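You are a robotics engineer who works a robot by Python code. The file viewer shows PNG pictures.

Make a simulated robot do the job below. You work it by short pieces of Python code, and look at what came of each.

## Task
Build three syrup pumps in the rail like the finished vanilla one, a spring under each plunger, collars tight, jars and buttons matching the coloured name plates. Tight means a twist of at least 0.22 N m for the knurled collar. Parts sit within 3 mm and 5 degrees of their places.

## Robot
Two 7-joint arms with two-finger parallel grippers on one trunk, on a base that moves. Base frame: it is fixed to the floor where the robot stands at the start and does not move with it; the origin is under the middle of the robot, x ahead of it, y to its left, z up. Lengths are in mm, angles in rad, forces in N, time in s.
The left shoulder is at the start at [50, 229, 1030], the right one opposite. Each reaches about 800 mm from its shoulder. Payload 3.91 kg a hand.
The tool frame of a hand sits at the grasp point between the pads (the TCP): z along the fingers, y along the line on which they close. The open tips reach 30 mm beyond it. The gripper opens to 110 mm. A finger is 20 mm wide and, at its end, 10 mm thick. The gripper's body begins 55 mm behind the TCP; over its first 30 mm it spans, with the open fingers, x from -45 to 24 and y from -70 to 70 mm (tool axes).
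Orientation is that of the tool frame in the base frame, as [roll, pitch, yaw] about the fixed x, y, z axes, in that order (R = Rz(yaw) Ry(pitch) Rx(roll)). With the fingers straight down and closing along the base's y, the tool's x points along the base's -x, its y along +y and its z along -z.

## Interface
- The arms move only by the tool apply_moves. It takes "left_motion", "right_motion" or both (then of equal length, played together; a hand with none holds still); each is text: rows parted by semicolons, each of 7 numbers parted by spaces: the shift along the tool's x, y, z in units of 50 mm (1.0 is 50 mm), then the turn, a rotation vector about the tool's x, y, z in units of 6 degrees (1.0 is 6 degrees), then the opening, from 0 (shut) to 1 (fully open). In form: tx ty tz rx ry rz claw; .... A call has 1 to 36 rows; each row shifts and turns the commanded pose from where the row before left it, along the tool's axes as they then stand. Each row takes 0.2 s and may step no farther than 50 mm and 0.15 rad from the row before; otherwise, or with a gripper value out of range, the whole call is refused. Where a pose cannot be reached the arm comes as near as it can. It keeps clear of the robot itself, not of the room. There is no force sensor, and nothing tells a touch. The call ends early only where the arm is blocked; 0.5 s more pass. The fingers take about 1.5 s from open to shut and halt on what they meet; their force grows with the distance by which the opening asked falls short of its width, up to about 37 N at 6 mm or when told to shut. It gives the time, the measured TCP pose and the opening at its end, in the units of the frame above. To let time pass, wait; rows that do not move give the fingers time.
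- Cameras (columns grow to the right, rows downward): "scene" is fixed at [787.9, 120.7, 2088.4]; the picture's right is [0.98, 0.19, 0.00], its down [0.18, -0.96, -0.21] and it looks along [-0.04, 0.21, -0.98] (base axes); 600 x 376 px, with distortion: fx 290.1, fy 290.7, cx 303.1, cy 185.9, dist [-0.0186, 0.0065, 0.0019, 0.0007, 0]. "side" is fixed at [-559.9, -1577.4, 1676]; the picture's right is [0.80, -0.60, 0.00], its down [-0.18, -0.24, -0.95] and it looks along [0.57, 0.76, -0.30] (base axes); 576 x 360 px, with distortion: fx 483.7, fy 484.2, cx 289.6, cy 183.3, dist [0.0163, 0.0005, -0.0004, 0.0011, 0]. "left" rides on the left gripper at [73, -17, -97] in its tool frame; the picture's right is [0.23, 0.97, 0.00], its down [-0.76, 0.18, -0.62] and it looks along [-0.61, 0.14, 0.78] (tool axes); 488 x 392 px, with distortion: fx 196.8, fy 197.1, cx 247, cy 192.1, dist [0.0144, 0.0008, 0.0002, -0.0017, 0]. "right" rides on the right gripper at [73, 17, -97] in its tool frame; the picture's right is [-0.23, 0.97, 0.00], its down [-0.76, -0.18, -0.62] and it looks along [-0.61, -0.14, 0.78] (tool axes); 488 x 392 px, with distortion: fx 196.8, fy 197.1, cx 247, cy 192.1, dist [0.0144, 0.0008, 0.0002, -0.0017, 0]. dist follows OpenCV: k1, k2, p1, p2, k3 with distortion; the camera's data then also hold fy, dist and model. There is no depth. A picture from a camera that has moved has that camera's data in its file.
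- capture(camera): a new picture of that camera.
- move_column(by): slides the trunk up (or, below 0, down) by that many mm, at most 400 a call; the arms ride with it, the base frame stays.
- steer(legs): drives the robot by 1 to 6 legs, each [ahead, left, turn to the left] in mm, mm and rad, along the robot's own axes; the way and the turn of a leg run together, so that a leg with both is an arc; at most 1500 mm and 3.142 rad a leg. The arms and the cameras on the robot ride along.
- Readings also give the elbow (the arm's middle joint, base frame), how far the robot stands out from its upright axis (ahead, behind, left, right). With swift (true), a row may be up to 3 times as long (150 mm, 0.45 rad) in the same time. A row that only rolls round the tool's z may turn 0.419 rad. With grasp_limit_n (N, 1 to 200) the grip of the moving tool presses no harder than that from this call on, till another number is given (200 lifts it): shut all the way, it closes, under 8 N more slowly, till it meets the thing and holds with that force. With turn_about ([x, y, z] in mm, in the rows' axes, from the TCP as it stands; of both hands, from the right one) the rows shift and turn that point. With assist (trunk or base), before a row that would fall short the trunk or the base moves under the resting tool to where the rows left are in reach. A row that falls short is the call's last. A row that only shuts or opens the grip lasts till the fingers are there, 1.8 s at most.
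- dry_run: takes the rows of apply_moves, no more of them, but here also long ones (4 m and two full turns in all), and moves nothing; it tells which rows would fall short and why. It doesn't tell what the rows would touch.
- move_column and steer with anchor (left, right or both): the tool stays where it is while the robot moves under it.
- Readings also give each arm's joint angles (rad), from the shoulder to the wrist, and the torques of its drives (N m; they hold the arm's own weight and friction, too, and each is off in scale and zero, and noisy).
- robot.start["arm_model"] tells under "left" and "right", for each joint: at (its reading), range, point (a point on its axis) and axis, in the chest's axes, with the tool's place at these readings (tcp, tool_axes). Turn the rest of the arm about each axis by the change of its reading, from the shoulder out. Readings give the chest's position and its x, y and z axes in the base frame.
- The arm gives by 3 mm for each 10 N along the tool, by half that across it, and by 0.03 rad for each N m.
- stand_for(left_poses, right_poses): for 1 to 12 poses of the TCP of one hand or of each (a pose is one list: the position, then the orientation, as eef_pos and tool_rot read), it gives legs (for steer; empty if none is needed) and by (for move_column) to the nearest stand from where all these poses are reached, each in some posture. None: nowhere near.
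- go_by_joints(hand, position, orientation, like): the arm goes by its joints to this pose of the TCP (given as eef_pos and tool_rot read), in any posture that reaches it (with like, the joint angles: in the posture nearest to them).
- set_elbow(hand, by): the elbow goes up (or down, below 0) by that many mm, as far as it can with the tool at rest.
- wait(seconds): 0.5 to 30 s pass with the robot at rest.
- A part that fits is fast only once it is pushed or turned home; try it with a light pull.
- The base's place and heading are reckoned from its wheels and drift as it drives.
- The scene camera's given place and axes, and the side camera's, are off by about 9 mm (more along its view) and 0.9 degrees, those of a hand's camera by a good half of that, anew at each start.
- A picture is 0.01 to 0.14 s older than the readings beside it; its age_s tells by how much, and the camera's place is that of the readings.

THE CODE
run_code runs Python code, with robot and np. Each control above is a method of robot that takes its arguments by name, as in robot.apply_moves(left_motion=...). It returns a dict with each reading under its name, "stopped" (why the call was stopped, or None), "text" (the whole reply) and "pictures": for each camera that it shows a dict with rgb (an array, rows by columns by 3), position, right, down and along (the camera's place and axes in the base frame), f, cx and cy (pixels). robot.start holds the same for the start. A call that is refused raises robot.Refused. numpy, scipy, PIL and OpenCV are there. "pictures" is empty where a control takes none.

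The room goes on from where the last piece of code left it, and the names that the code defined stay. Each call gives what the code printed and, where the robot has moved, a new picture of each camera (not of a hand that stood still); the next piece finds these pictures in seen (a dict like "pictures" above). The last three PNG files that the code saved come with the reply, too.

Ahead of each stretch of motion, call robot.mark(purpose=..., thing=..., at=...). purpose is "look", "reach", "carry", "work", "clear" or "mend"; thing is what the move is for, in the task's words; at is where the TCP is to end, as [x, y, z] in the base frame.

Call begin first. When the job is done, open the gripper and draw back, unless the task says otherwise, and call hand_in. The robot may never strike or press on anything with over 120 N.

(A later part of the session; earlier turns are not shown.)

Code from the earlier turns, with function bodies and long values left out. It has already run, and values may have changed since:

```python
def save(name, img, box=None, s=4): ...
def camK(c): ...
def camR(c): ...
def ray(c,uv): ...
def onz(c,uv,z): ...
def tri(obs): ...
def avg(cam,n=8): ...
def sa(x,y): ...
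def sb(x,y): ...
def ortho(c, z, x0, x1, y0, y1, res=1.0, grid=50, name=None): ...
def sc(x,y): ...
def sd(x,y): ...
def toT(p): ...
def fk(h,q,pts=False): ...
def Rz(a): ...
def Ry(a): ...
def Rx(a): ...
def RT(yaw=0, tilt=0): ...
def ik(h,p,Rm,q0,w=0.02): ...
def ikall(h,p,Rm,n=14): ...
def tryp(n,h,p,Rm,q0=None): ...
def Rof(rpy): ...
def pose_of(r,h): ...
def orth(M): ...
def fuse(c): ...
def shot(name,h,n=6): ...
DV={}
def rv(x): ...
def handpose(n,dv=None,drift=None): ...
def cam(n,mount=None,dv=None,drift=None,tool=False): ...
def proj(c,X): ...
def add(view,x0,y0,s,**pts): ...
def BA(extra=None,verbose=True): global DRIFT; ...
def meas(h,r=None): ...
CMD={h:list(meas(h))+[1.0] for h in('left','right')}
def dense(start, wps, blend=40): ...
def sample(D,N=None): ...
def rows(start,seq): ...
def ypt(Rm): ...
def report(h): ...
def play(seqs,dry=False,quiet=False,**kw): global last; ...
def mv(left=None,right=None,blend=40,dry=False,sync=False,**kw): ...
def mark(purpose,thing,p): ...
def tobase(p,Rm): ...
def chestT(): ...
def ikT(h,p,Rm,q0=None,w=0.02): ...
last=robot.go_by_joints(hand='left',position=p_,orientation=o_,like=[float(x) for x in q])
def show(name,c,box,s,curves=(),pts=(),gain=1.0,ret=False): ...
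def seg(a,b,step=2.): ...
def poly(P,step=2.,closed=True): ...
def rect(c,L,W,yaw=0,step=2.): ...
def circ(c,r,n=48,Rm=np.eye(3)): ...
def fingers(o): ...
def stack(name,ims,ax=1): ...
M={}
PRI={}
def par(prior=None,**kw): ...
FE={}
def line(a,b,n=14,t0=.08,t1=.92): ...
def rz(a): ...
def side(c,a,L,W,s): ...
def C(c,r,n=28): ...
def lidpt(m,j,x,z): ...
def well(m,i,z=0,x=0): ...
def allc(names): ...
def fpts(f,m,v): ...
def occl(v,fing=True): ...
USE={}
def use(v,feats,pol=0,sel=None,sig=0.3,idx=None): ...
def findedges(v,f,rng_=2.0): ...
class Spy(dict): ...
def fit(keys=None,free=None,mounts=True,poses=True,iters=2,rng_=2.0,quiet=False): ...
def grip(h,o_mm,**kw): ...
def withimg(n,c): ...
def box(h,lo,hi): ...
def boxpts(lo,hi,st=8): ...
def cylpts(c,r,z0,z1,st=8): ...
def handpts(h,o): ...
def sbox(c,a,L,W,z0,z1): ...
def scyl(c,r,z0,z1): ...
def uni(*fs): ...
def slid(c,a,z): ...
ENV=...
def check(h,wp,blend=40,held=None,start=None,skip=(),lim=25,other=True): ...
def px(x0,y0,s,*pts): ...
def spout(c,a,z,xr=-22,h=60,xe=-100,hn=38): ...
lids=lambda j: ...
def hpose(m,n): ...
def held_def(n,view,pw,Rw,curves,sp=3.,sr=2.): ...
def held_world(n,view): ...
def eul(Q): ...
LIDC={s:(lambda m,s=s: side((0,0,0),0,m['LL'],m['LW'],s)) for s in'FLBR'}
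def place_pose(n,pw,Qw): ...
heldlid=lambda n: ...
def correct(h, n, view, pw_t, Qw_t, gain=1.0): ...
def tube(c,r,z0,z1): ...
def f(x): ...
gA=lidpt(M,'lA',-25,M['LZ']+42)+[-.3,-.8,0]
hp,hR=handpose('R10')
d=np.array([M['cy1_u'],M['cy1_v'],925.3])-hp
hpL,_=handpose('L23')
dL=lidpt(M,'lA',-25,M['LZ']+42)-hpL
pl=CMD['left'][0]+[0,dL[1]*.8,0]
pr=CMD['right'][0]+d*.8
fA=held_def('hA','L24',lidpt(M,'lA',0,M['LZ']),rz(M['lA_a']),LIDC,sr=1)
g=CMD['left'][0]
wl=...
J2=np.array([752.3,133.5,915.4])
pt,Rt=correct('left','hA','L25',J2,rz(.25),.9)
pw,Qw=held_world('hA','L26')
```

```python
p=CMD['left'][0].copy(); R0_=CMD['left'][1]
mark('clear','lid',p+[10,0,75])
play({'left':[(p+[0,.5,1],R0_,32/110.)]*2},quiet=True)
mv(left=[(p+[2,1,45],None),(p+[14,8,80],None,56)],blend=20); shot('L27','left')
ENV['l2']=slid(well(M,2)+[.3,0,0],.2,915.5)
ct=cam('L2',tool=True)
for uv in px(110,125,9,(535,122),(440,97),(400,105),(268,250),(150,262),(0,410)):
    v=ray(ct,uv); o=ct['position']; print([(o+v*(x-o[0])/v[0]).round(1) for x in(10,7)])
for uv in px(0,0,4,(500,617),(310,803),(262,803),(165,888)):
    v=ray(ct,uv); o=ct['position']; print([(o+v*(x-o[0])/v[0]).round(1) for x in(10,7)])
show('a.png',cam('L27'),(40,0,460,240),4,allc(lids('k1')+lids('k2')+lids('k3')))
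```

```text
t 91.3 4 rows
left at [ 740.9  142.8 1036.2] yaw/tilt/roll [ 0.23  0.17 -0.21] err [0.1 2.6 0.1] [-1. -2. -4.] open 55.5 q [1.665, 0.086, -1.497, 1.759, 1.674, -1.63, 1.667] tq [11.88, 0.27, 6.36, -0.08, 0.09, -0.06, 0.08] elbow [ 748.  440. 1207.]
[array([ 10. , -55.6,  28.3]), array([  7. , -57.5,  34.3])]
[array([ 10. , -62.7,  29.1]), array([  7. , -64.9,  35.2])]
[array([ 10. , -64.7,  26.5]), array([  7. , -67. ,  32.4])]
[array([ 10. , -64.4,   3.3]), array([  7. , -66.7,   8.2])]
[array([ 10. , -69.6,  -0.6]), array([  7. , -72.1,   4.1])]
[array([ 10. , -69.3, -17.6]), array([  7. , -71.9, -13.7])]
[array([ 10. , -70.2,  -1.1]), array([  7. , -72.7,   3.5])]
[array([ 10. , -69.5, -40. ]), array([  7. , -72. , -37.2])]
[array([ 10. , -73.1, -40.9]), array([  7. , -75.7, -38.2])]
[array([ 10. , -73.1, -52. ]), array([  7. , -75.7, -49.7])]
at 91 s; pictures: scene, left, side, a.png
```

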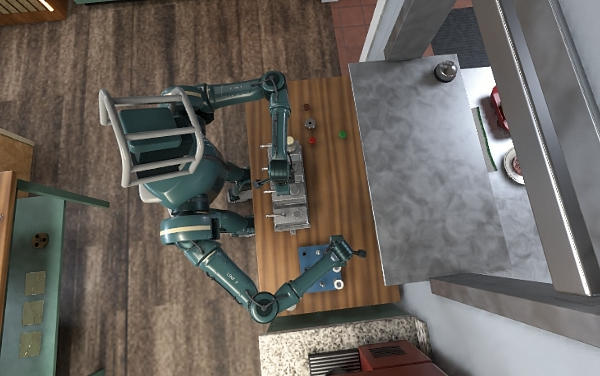

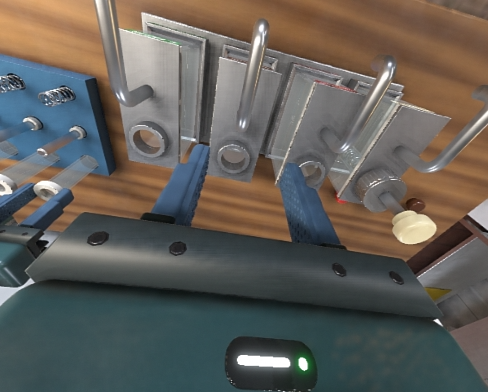

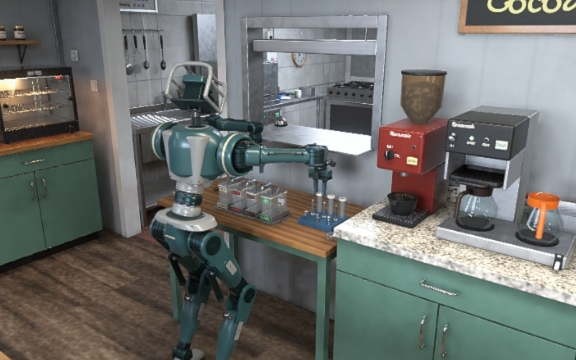

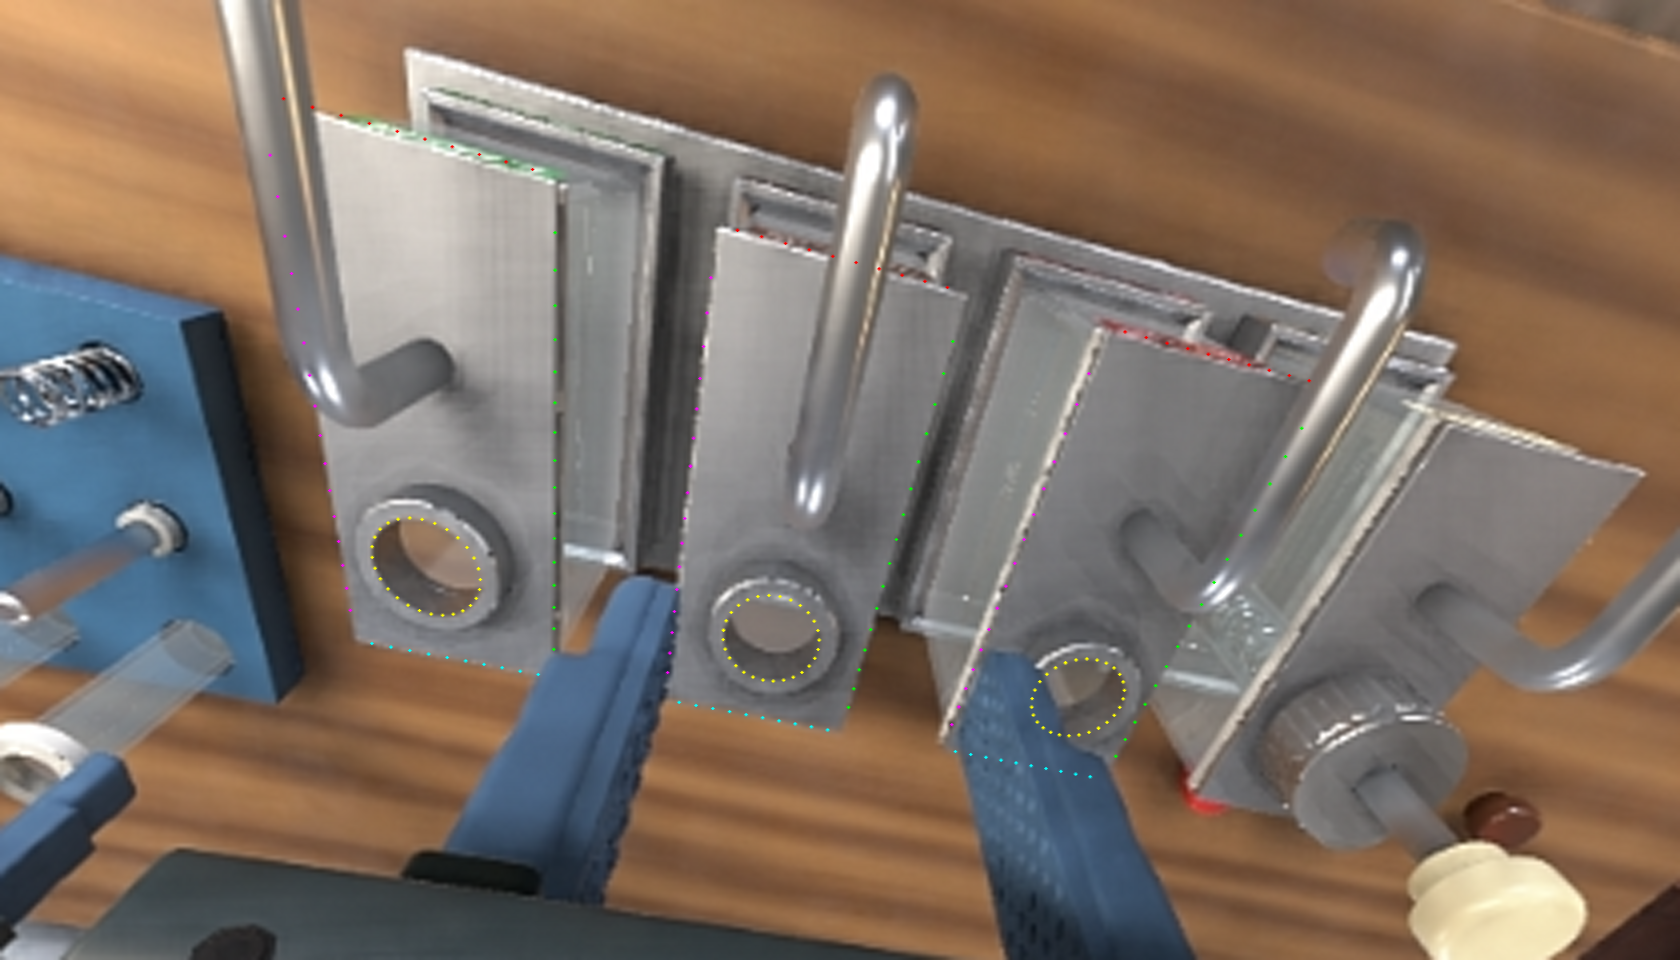

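```python
use('L27','k1B k2B k2F k2L',0,sig=.4); use('L27','k1R',0,sig=.4,idx=[0,1,2,3,4]); use('L27','k3L',0,sig=.4,idx=list(range(9,16))); use('L27','k1hole k2hole k3hole',0,sig=.35); use('L27','k1neck k2neck k3neck',0,'far',.5); use('L27','vbtn',1,'far',.5); use('L27','vcol',0,'far',.5)
fit(quiet=True)
def axis(i): return lidpt(M,'k%d'%i,M['NO'],M['k%d_z'%i]+M['NZ']-M['LZ'])
print([axis(i) for i in(1,2,3)])
CYC={'top':lambda m:C((0,0,0),m['YR']),'hole':lambda m:C((0,0,0),m['Yi'],20)}
def held_cyl(n,view,i):
    fr=held_def(n,view,np.array([M['cy%d_u'%i],M['cy%d_v'%i],M['YZ']]),np.eye(3),CYC,sp=1.); PRI[n+'z']=(M[n+'z'],.4)
    use(view,n+'top',1,'far'); use(view,n+'hole',-1)
    ks=[k for k in USE if k[0]==view and k[1].startswith(n)]
    fit(ks,free=fr[:3],mounts=False,poses=False)
    for k in ks: USE.pop(k)
held_cyl('hC','R11',1)
heldcyl=lambda n:(lambda t,Q: t+np.vstack([cylpts((0,0),13,-113,-8),cylpts((0,0),18,-8,0)])@Q.T)(*hpose(M,n))
pt,Rt=place_pose('hC',axis(1)+[0,0,113+14],np.eye(3)); print(pt,ypt(Rt))
g=CMD['right'][0]
wr=[(g+[0,0,55],None,None,28),((895,-100,1075),None),((800,15,1105),None),(pt+[0,0,12],Rt),(pt,None,None,20)]
ENV.pop('cy1'); check('right',wr,35,heldcyl('hC'),other=False)
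cM=np.array([M['colM_u'],M['colM_v'],0])
wl=[((790,250,1075),None),((870,440,1040),RT(0),66),(cM+[0,-1.5,900],None)]
check('left',wl,60,other=False); mv(left=wl,right=wr,dry=True)
```

```text
BR=16.13(0.2) BZ=801.20(0.5) CR=25.03(0.1) CZ=804.35(0.4) Ch=5.95(0.1) JL=130.71(0.1) JW=60.60(0.1) JZ=900.28(0.4) JZW=912.33(0.3) LL=132.60(0.2) LW=60.29(0.1) LZ=791.16(0.4) NO=28.32(0.1) NRi=14.14(0.1) NRo=18.70(0.1) NZ=805.73(0.4) VBZ=1004.52(0.4) VCZ=944.05(0.4) VZ=915.95(0.4) WL=142.85(0.4) WP=96.21(0.1) WW=74.13(0.3) WZ=817.55(0.6) W_a=0.26(0.1) W_u=752.49(0.3) W_v=37.52(0.3) YR=17.91(0.1) YZ=903.05(0.4) Yi=9.90(0.1) brown_u=876.71(0.4) brown_v=570.47(0.3) ce_a=3.07(0.2) ce_u=1073.26(0.7) ce_v=661.09(0.3) ch_a=-1.07(0.1) ch_u=763.75(0.2) ch_v=458.31(0.2) colL_u=696.31(0.3) colL_v=686.41(0.4) colM_u=885.31(0.3) colM_v=480.47(0.2) colR_u=713.31(0.3) colR_v=-321.98(0.4) cy1_u=914.57(0.2) cy1_v=-121.89(0.2) cy2_u=915.02(0.2) cy2_v=-186.91(0.3) cy3_u=915.48(0.3) cy3_v=-252.04(0.4) fgap=0.85(0.1) ftip=29.80(0.3) fw=9.76(0.1) green_u=1035.47(0.5) green_v=410.11(0.5) j1_a=0.36(0.2) j1_u=752.94(0.2) j1_v=38.08(0.2) j2_a=0.27(0.1) j2_u=752.20(0.2) j2_v=133.25(0.2) j3_a=0.57(0.3) j3_u=752.83(0.2) j3_v=229.85(0.4) k1_a=0.29(0.2) k1_u=752.35(0.2) k1_v=37.55(0.2) k1_z=915.71(0.4) k2_a=0.29(0.3) k2_u=752.46(0.3) k2_v=134.10(0.3) k2_z=914.90(0.7) k3_a=0.31(0.3) k3_u=751.31(0.7) k3_v=230.33(0.7) k3_z=915.28(1.0) lA_a=-3.12(0.2) lA_u=886.49(0.3) lA_v=648.96(0.2) lB_a=-26.56(0.2) lB_u=1049.93(0.4) lB_v=519.72(0.3) lR_a=92.36(0.1) lR_u=645.08(0.2) lR_v=-174.43(0.3) li_a=21.82(0.1) li_u=684.43(0.2) li_v=573.98(0.2) red_u=887.95(0.3) red_v=394.54(0.3)
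mount {'left': array([ 0.72,  0.84, -2.37,  1.89,  9.15,  7.22]), 'right': array([ 0.73,  0.17, -3.07,  0.5 ,  0.17,  2.39])} [0.16 0.11 0.3  0.54 0.81 0.58 0.19 0.14 0.33 0.74 0.9  0.75]
R2:fpfar 14 -0.48/0.07 | L2:w2B 7 -0.65/0.51 | S:chF 10 -0.45/0.09 | S:chR 16 -0.59/0.08 | S:liF 10 -0.42/0.07 | S:liR 16 -0.62/0.03 | L5:w1B 8 0.49/0.11 | L7:w1B 3 0.43/0.09 | R4:fpfar 14 0.94/0.05 | R4:fptip 6 -0.78/0.13 | R8:fpfar 14 0.75/0.13 | R8:fptip 6 -0.52/0.17 | R7:j2L 16 -1.10/0.19
[array([780.67,  37.69, 930.28]), array([780.78, 134.24, 929.47]), array([779.63, 230.48, 929.85])]
hCx=-0.08(0.3) hCy=0.27(0.1) hCz=21.64(0.4)
R11:hCtop 9 0.05/0.06 | R11:hChole 20 -0.10/0.08
[ 780.73   38.05 1078.92] [179.92  -0.05   0.23]
   ('held', 'rack') -13.5 [ 915. -123.  925.]
   ('held', 'table') 12.5 [ 915. -123.  924.]
   ('held', 'l1') 14.3 [ 781.   38. 1079.]
   ('fing', 'cy2') 17.0 [ 915. -123.  924.]
13 rows: every row is in reach
at 91 s; pictures: scene, side
```

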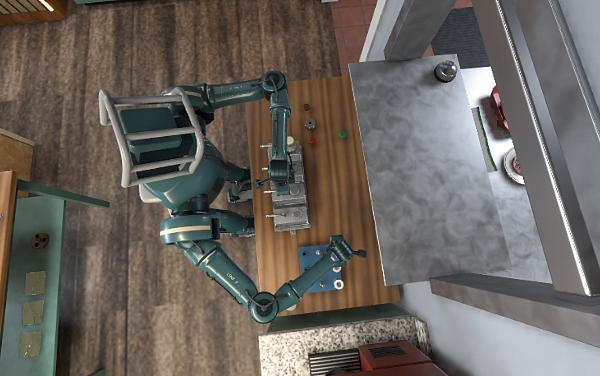

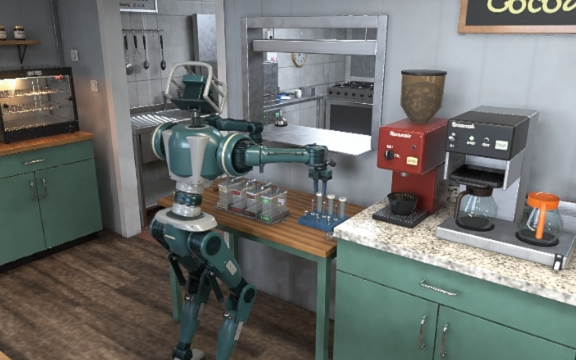

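```python
mark('carry','pump cylinder',pt)
mv(left=wl,right=wr,blend=35); shot('R12','right'); shot('L28','left')
def hc(n,z,r,N=36): t,Q=hpose(M,n); return t+circ((0,0,z),r,N)@Q.T
box_=(205,85,295,200)
stack('a.png',[show(0,cam('R11',tool=True),box_,7,[hc('hC',0,M['YR']),hc('hC',-113,13)],gain=1.2,ret=1),show(0,cam('R12',tool=True),box_,7,[hc('hC',0,M['YR']),hc('hC',-113,13)],ret=1),show(0,cam('R12'),box_,7,allc(['k1hole','k1neck']),ret=1)])
show('b.png',cam('R12'),(60,20,360,220),5,allc(lids('k1')+lids('k2')+lids('k3')))
```

```text
t 94.4 13 rows
left at [886.2 481.  900.2] yaw/tilt/roll [ 0.01 -0.06  0.26] err [0.8 2.  0.2] [5. 1. 0.] open 66.2 q [1.374, 0.862, -1.566, 1.574, 1.438, -1.429, 0.703] tq [12.45, 1.02, 6.37, 0.8, -0.04, -0.03, 0.09] elbow [ 649.  655. 1136.]
right at [ 781.9   39.4 1080.6] yaw/tilt/roll [179.91  -0.11   0.21] err [1.2 1.3 1.7] [ 0. -1. -0.] open 35.1 q [1.845, 0.822, -1.581, 2.042, -1.319, 1.658, 1.248] tq [11.49, -2.12, 7.12, -1.87, -0.06, -0.13, -0.12] elbow [ 669. -237. 1242.]
at 94 s; pictures: scene, right, left, side, a.png, b.png
```

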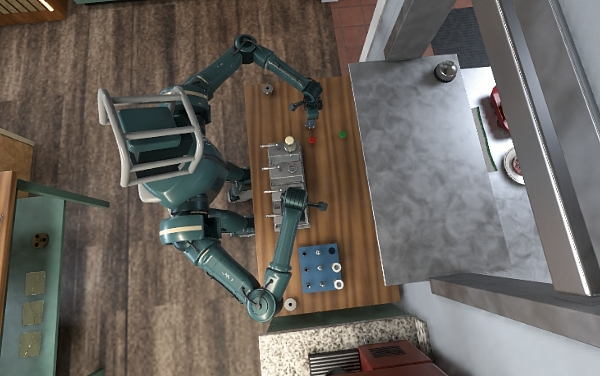

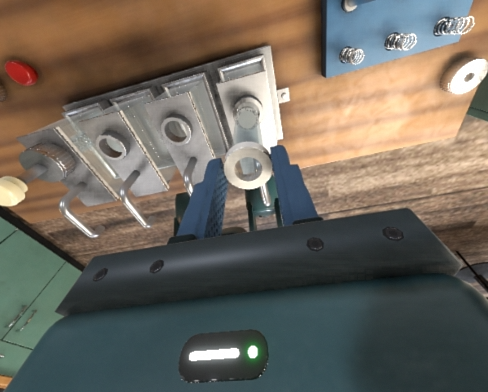

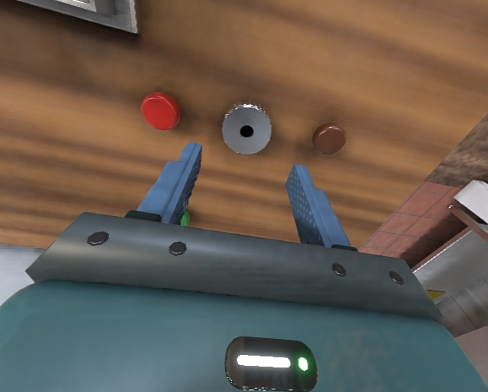

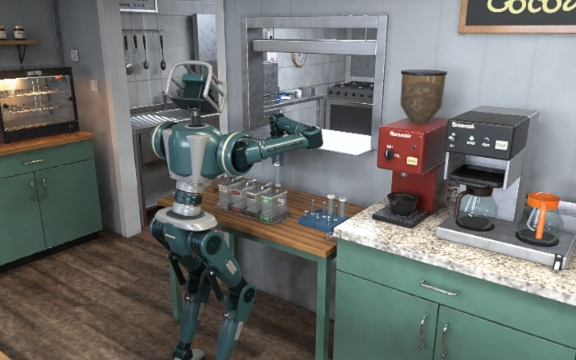

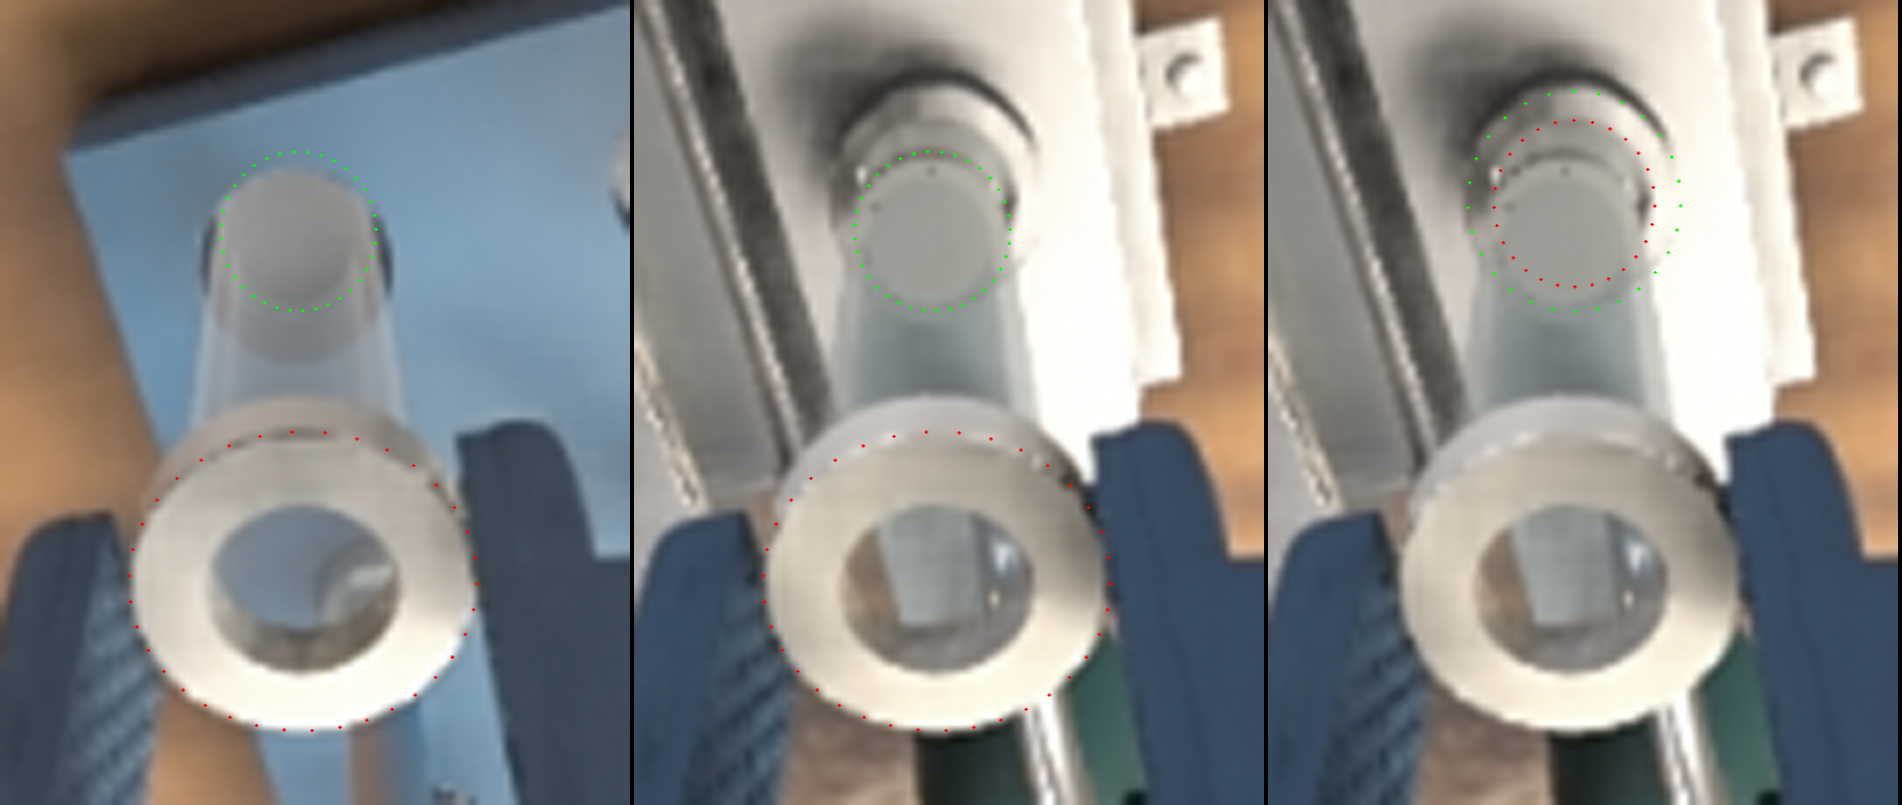

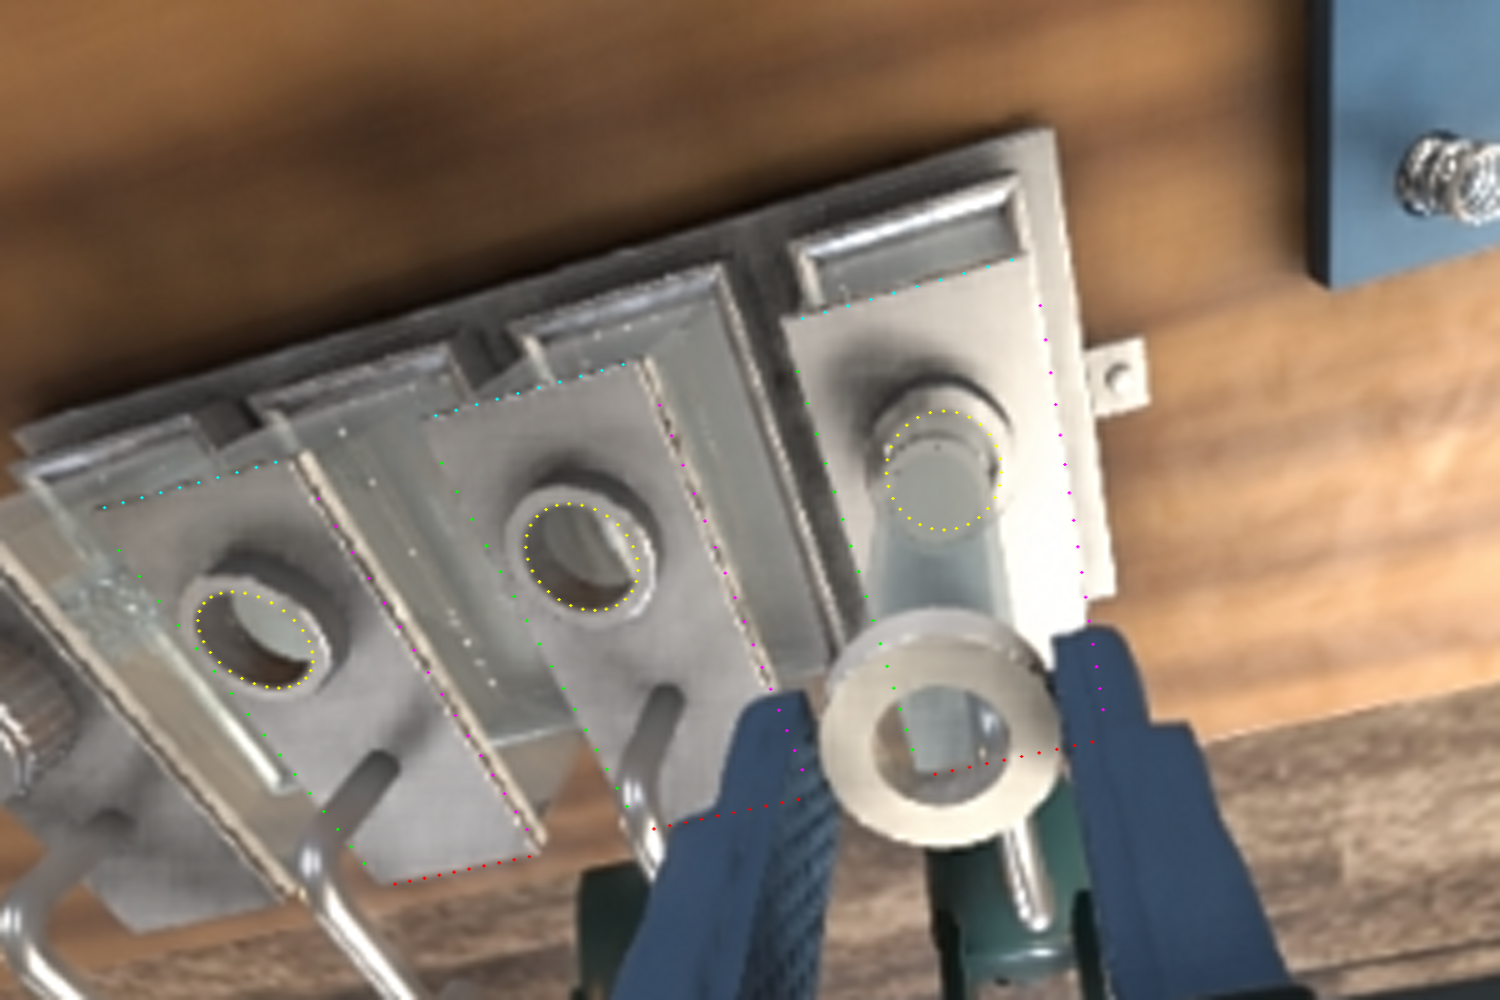

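```python
use('R12','k2hole k3hole',0,sig=.3); use('R12','k1B k2B k3B k3F',0,sig=.4); use('R12','k1L',0,sig=.4,idx=list(range(7,16))); use('R12','colR',1,'far',.5); use('R12','red',0,'far',.5)
use('L28','colM red brown',0,'far'); use('L28','colMhole',-1)
fit(quiet=True); print(DV['R12'],[axis(i) for i in(1,2,3)])
pw,Qw=held_world('hC','R12'); print(pw,eul(Qw),pw+Qw@[0,0,-113])
pt,Rt=correct('right','hC','R12',axis(1)*[1,1,0]+[0,0,938],np.eye(3),1.); print(pt,ypt(Rt))
mark('carry','pump cylinder',pt)
mv(right=[(pt+[0,0,112],Rt,None,8),(pt+[0,0,90],None,None,10)],blend=3)
```

```text
BR=16.18(0.1) BZ=801.23(0.4) CR=25.04(0.1) CZ=804.55(0.4) Ch=6.08(0.1) JL=130.70(0.1) JW=60.60(0.1) JZ=900.34(0.4) JZW=912.34(0.3) LL=132.49(0.2) LW=60.25(0.1) LZ=791.33(0.4) NO=28.30(0.1) NRi=14.12(0.1) NRo=18.67(0.1) NZ=805.93(0.4) VBZ=1004.53(0.4) VCZ=944.07(0.4) VZ=916.01(0.4) WL=142.91(0.4) WP=96.23(0.1) WW=74.15(0.3) WZ=817.50(0.6) W_a=0.26(0.1) W_u=752.55(0.3) W_v=37.48(0.3) YR=17.91(0.1) YZ=903.14(0.4) Yi=9.89(0.1) brown_u=877.05(0.3) brown_v=570.31(0.3) ce_a=3.08(0.2) ce_u=1073.34(0.7) ce_v=661.13(0.3) ch_a=-1.05(0.1) ch_u=763.76(0.2) ch_v=458.33(0.2) colL_u=696.29(0.3) colL_v=686.37(0.4) colM_u=885.26(0.2) colM_v=480.62(0.2) colR_u=713.54(0.3) colR_v=-321.83(0.4) cy1_u=914.66(0.2) cy1_v=-121.91(0.2) cy2_u=915.09(0.2) cy2_v=-186.88(0.3) cy3_u=915.55(0.3) cy3_v=-251.99(0.4) fgap=0.86(0.1) ftip=29.80(0.3) fw=9.76(0.1) green_u=1035.45(0.5) green_v=410.15(0.5) j1_a=0.37(0.2) j1_u=752.94(0.2) j1_v=38.08(0.2) j2_a=0.27(0.1) j2_u=752.19(0.1) j2_v=133.25(0.2) j3_a=0.54(0.3) j3_u=752.83(0.2) j3_v=229.78(0.4) k1_a=0.27(0.2) k1_u=752.35(0.2) k1_v=37.61(0.2) k1_z=915.78(0.4) k2_a=0.36(0.3) k2_u=752.40(0.2) k2_v=134.19(0.3) k2_z=915.19(0.5) k3_a=0.29(0.3) k3_u=751.40(0.2) k3_v=230.55(0.4) k3_z=915.11(0.5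) lA_a=-3.10(0.2) lA_u=886.46(0.3) lA_v=648.94(0.2) lB_a=-26.56(0.2) lB_u=1049.85(0.4) lB_v=519.79(0.3) lR_a=92.37(0.1) lR_u=645.20(0.2) lR_v=-174.35(0.2) li_a=21.83(0.1) li_u=684.42(0.2) li_v=573.97(0.2) red_u=887.86(0.3) red_v=394.57(0.3)
mount {'left': array([ 0.74,  0.82, -2.4 ,  1.87,  9.07,  7.01]), 'right': array([ 0.8 ,  0.15, -3.05,  0.17, -0.29,  2.51])} [0.15 0.11 0.3  0.53 0.8  0.57 0.18 0.13 0.32 0.67 0.85 0.71]
R2:fpfar 14 -0.48/0.07 | L2:w2B 7 -0.77/0.44 | S:chF 10 -0.46/0.09 | S:chR 16 -0.60/0.08 | S:liF 10 -0.42/0.08 | S:liR 16 -0.61/0.03 | L5:w1B 8 0.49/0.11 | L7:w1B 3 0.45/0.10 | R4:fpfar 14 0.96/0.06 | R4:fptip 6 -0.77/0.12 | R8:fpfar 14 0.77/0.12 | R8:fptip 6 -0.52/0.17 | R7:j2L 16 -1.06/0.14 | R12:k3B 9 0.41/0.32
[-0.1  -0.3  -0.07 -0.67  0.53 -0.52] [array([780.65,  37.74, 930.38]), array([780.7 , 134.37, 929.79]), array([779.7 , 230.69, 929.7 ])]
[ 781.1    38.71 1058.57] [-0.02  0.02 -0.  ] [781.06  38.68 945.57]
[780.28  37.07 958.35] [179.93  -0.07   0.22]
t 95.9 5 rows
right at [ 779.5   37.1 1047.6] yaw/tilt/roll [179.8   -0.11   0.21] err [-0.7 -0.  -0.7] [ 0. -1. -2.] open 35.1 q [1.784, 0.838, -1.614, 2.073, -1.393, 1.607, 1.255] tq [10.85, -2.28, 7.21, -0.72, -0.03, -0.1, -0.17] elbow [ 667. -238. 1227.]
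at 96 s; pictures: scene, right, side
```

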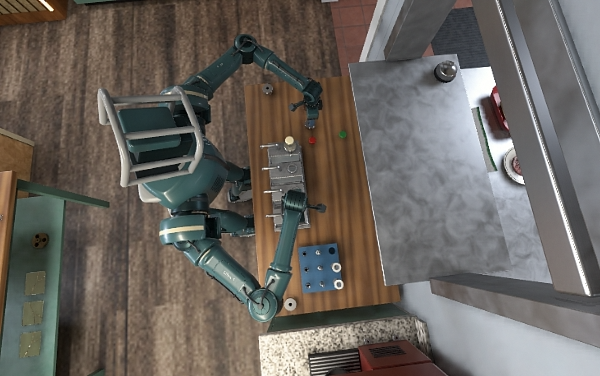

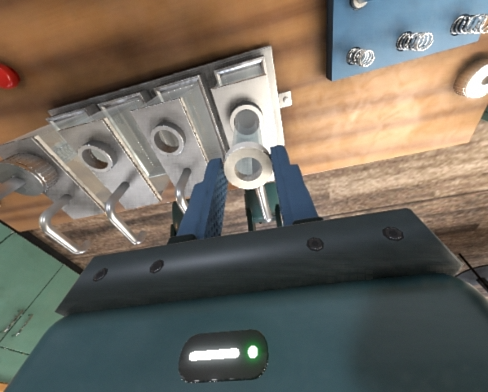

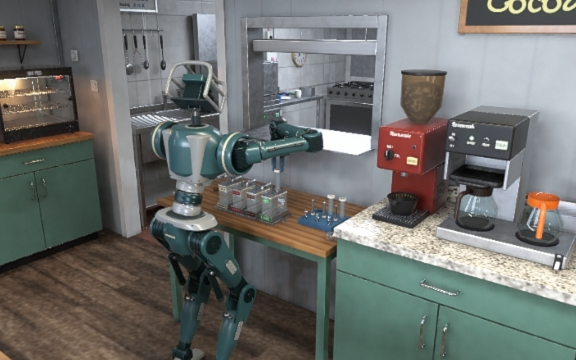

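```python
mark('carry','pump cylinder',pt)
mv(right=[(pt+[.3,0,12],None,None,30),(pt+[.3,0,-.5],None,None,8)],blend=3); shot('R13','right')
pw,Qw=held_world('hC','R13'); print(pw,eul(Qw))
box_=(195,85,305,215)
stack('a.png',[show(0,cam('R13',tool=True),box_,7,[hc('hC',0,M['YR']),hc('hC',-113,13)],ret=1),show(0,cam('R13'),box_,7,allc(['k1neck']),ret=1)])
```

```text
t 97.3 6 rows
right at [780.3  37.6 960.8] yaw/tilt/roll [179.86  -0.     0.38] err [-0.2  0.6  3. ] [-3.  1. -1.] open 35.1 q [1.646, 0.831, -1.744, 2.086, -1.587, 1.449, 1.269] tq [10.18, -2.16, 5.58, -0.73, -0.32, -0.18, -0.17] elbow [ 673. -238. 1189.]
[780.45  36.97 939.96] [-0.14  0.05 -0.01]
at 97 s; pictures: scene, right, side, a.png
```

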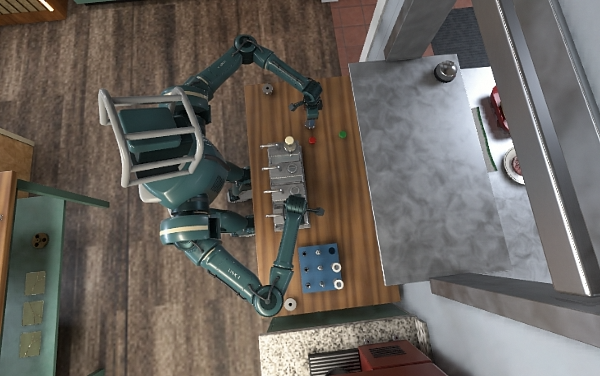

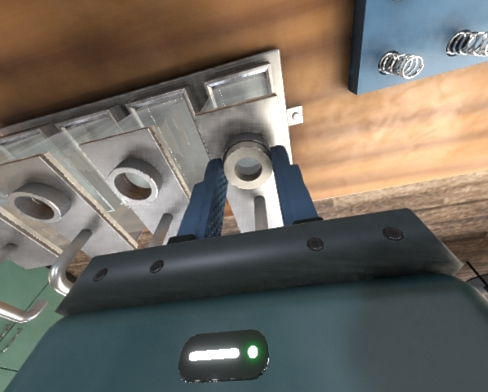

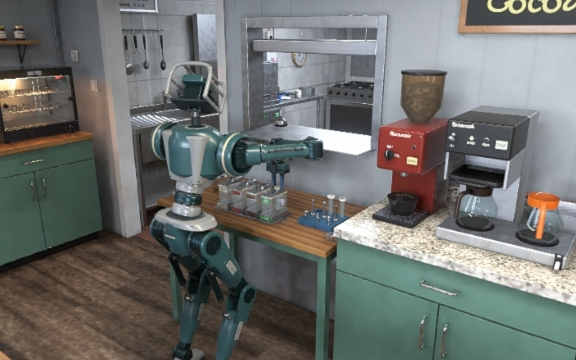

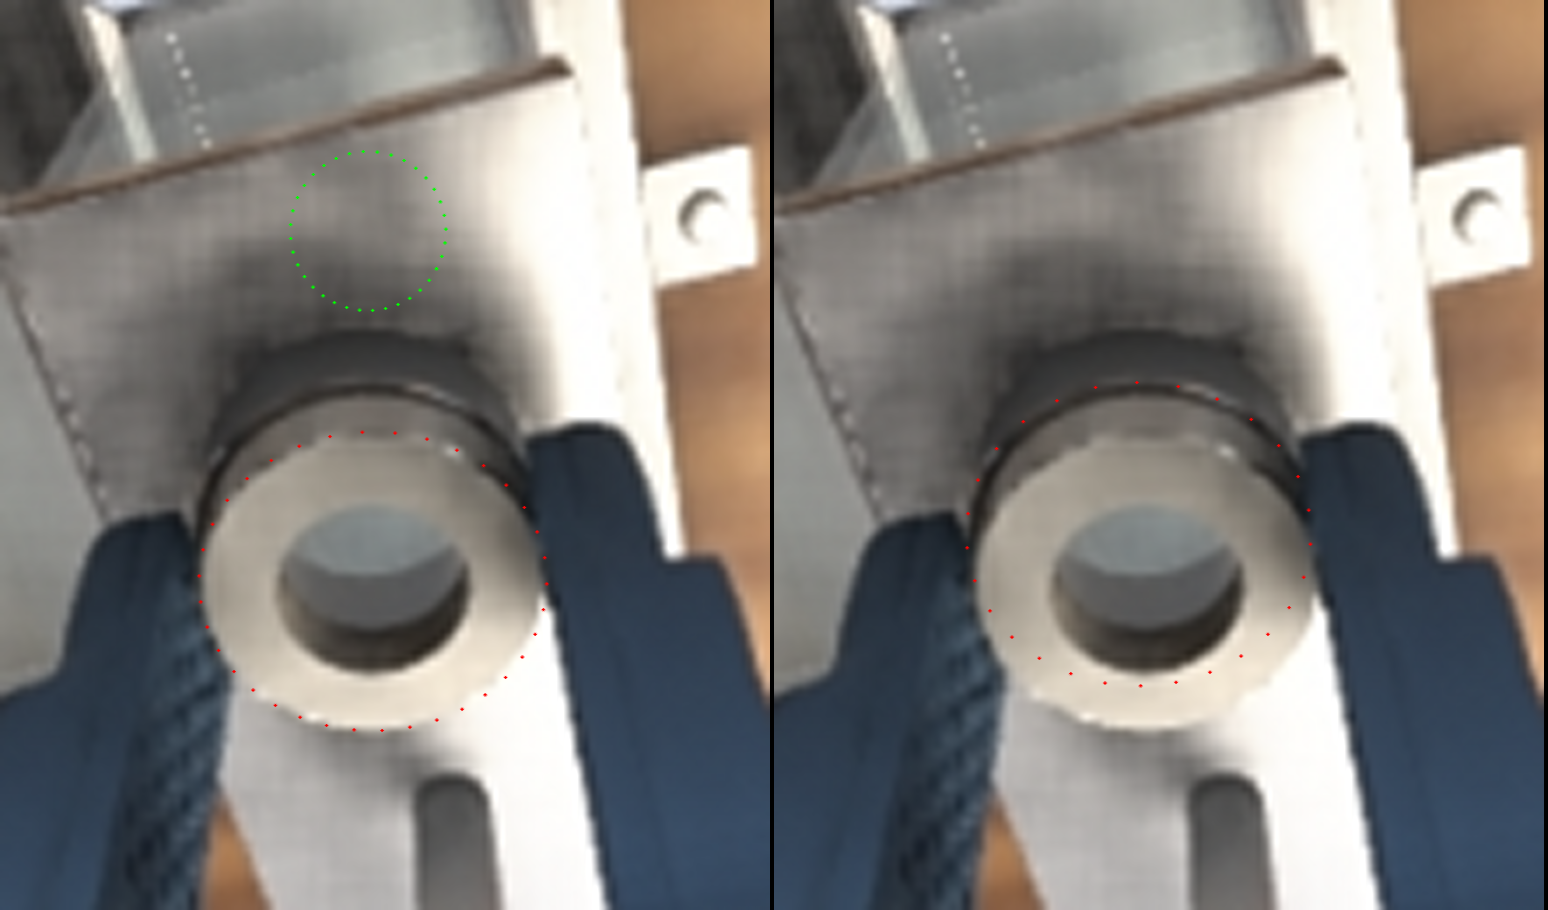

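```python
RR180=rv([0.002,0.004,0.001])@RT(-180)
def ks_of(v): return [k for k in USE if k[0]==v]
def fetch_cyl(i,tag):
    p=CMD['right'][0].copy(); R0_=CMD['right'][1]
    g=np.array([M['cy%d_u'%i],M['cy%d_v'%i],925.6])-[.3,1.3,1.0]
    wr=[(p+[0,0,35],None),(p+[45,-25,60],None),(g+[-10,15,70],RR180),(g+[0,0,25],None),(g,None,None,18)]
    check('right',wr,30,start=[p,R0_,48/110],lim=8)
    mark('clear','pump cylinder',wr[0][0])
    play({'right':[(p+[0,0,1.5],R0_,48/110.)]*2},quiet=True)
    mark('reach','pump cylinder',g)
    mv(right=wr,blend=30); shot(tag,'right')
    for j in range(i,min(4,i+2)): use(tag,'cy%d'%j,1,'far'); use(tag,'cy%dhole'%j,-1)
    fit(ks_of(tag),free=[],mounts=False,quiet=True)
    hp,hR=handpose(tag); d=np.array([M['cy%d_u'%i],M['cy%d_v'%i],925.4])-hp; print('offset',d,ypt(hR))
    return d
ENV['c1']=scyl(axis(1),18,930,939)
d=fetch_cyl(2,'R14')
show('a.png',cam('R14'),(130,20,430,240),4,allc(['cy2','cy2hole','cy3','cy3hole']))
```

```text
('fing', 'l1') 3.2 [781.  37. 958.]
   ('fing', 'cy2') 4.6 [ 915. -188.  928.]
   ('fing', 'c1') 5.3 [781.  37. 962.]
t 100.3 11 rows
right at [ 915.3 -188.9  925.6] yaw/tilt/roll [179.91   0.23   0.26] err [ 0.5 -0.7  1. ] [-7.  0. -2.] open 47.7 q [1.55, 1.004, -1.742, 1.358, -1.543, 1.388, 0.37] tq [12.65, -1.49, 7.72, -0.24, 0.05, -0.15, -0.24] elbow [ 635. -272. 1170.]


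offset [0.34 1.25 0.09] [179.91   0.2    0.18]
at 100 s; pictures: scene, right, side, a.png
```

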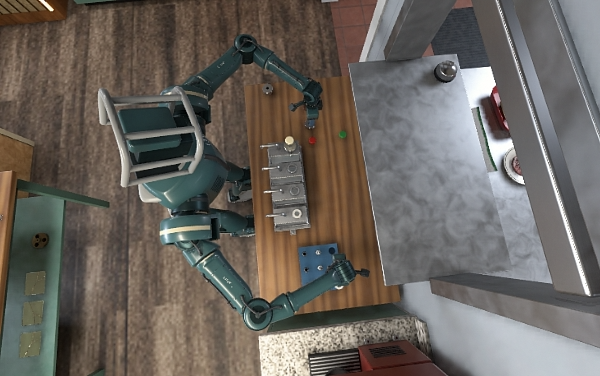

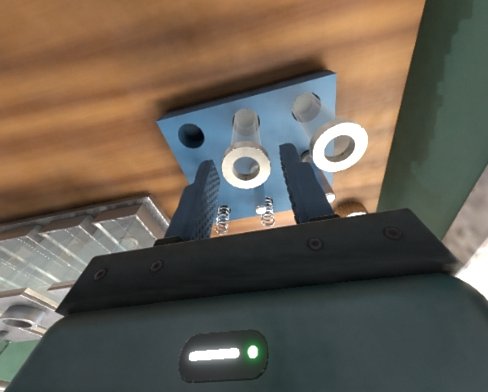

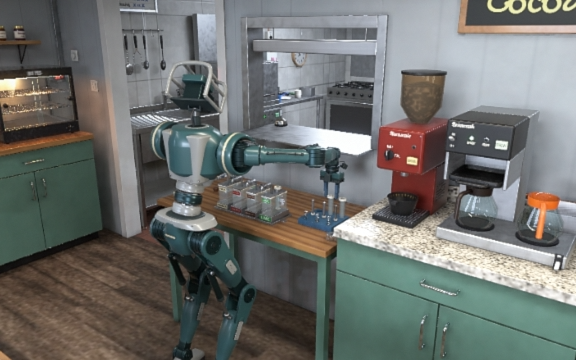

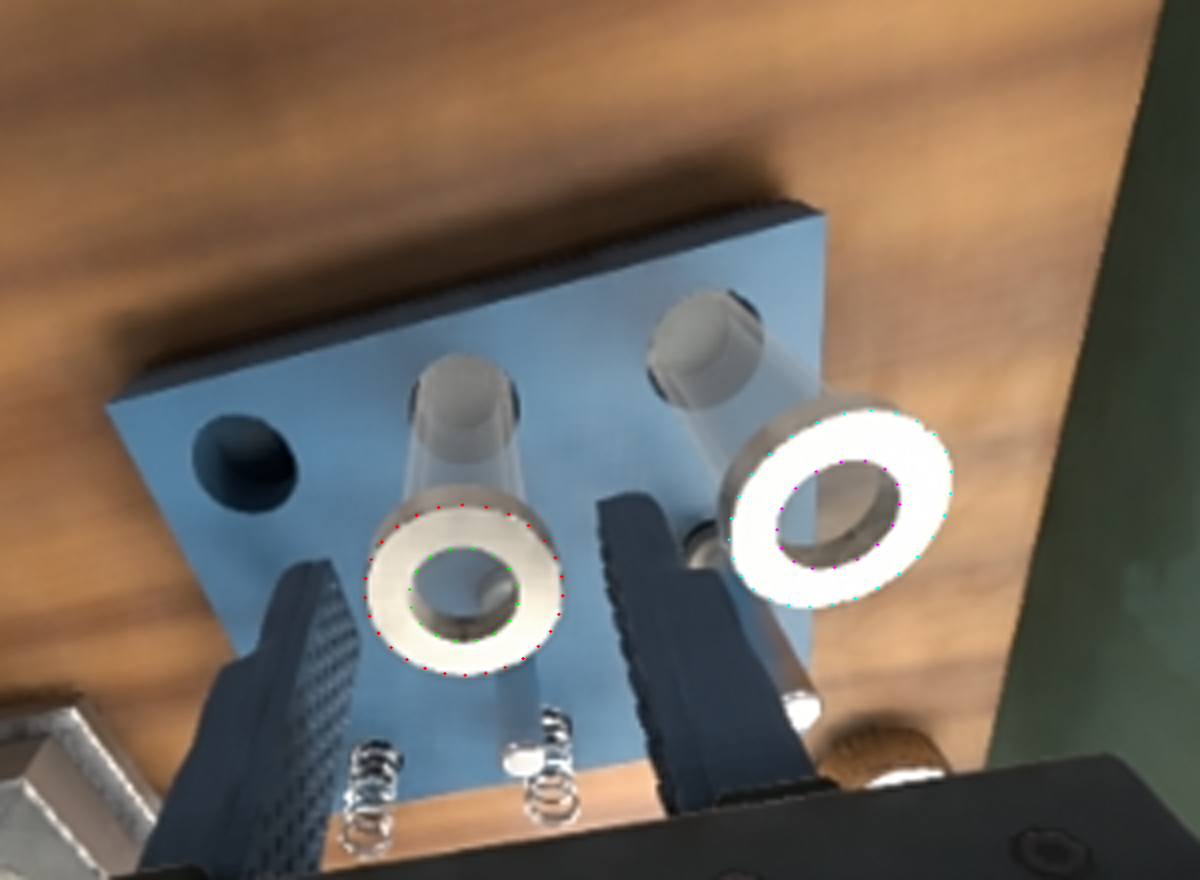

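```python
def carry_cyl(i,k,d,t1,t2):
    pr=CMD['right'][0]+d*.9; R_=CMD['right'][1]
    play({'right':[(pr,R_,45/110),(pr,R_,0)]},grasp_limit_n=32); shot(t1,'right')
    held_cyl('hC',t1,i)
    pt,Rt=place_pose('hC',axis(k)+[0,0,113+13],np.eye(3)); pt-=[.3,.5,.5]; g=CMD['right'][0]
    wr=[(g+[0,0,55],None,None,28),(g+[-10,40,150],None),(pt+[35,-45,28],None),(pt+[0,0,12],Rt),(pt,None,None,20)]
    ENV.pop('cy%d'%i); check('right',wr,35,heldcyl('hC'),lim=13,skip=('rack','table'))
    if not 30<last['right_opening']<38: print('grip?'); return
    mark('carry','pump cylinder',pt); mv(right=wr,blend=35); shot(t2,'right')
    for j in(1,2,3):
        if j!=k: use(t2,'k%dB'%j,0,sig=.4)
        if j>k: use(t2,'k%dhole'%j,0,sig=.3)
    use(t2,'k%dB'%k,0,sig=.4); use(t2,'k%dL'%k,0,sig=.4,idx=list(range(7,16))); use(t2,'red',0,'far',.5); use(t2,'vbtn',1,'far',.5)
    fit(ks_of(t2),free=[],mounts=False); print(DV[t2])
    pw,Qw=held_world('hC',t2); print('bottom',pw+Qw@[0,0,-113],'axis',axis(k))
    box_=(205,85,295,200)
    stack('a.png',[show(0,cam(t1,tool=True),box_,7,[hc('hC',0,M['YR']),hc('hC',-113,13)],gain=1.2,ret=1),show(0,cam(t2,tool=True),box_,7,[hc('hC',0,M['YR']),hc('hC',-113,13)],ret=1),show(0,cam(t2),box_,7,allc(['k%dhole'%k,'k%dneck'%k]),ret=1)])
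    show('b.png',cam(t2),(100,10,440,220),4,allc(lids('k1')+lids('k2')+lids('k3')))
carry_cyl(2,2,d,'R15','R16')
```

```text
t 101.3 2 rows
right at [ 915.1 -186.9  924.2] yaw/tilt/roll [-179.74    0.11    0.21] err [-0.   0.2 -0.5] [-6. -2.  4.] open 34.7 q [1.548, 1.002, -1.74, 1.36, -1.545, 1.388, 0.368] tq [12.82, -1.52, 8.0, -0.1, -0.08, -0.09, -0.18] elbow [ 634. -278. 1169.]
hCx=0.68(0.3) hCy=0.34(0.2) hCz=21.75(0.4)
R15:hCtop 9 0.03/0.04 | R15:hChole 20 -0.06/0.07
   ('held', 'l2') 12.3 [ 780.  134. 1077.]
t 104.6 14 rows
right at [ 779.1  135.4 1076.9] yaw/tilt/roll [-179.91    0.06   -0.03] err [-0.6  1.1 -0.1] [ 3. -1. -3.] open 34.7 q [1.854, 0.522, -1.599, 1.929, -1.3, 1.59, 1.421] tq [12.19, -1.0, 7.77, -1.29, -0.17, -0.17, -0.16] elbow [ 718. -161. 1257.]

R16:k1B 10 0.01/0.08 | R16:k3B 10 -0.15/0.21 | R16:k3hole 24 0.05/0.10 | R16:k2B 10 0.31/0.17 | R16:k2L 9 -0.04/0.06 | R16:red 15 -0.21/0.22 | R16:vbtn 15 0.35/0.08
[ 0.37  0.29  0.25  0.43 -0.19  0.4 ]
bottom [780.14 134.63 942.51] axis [780.7  134.37 929.79]
at 105 s; pictures: scene, right, side, a.png, b.png
```

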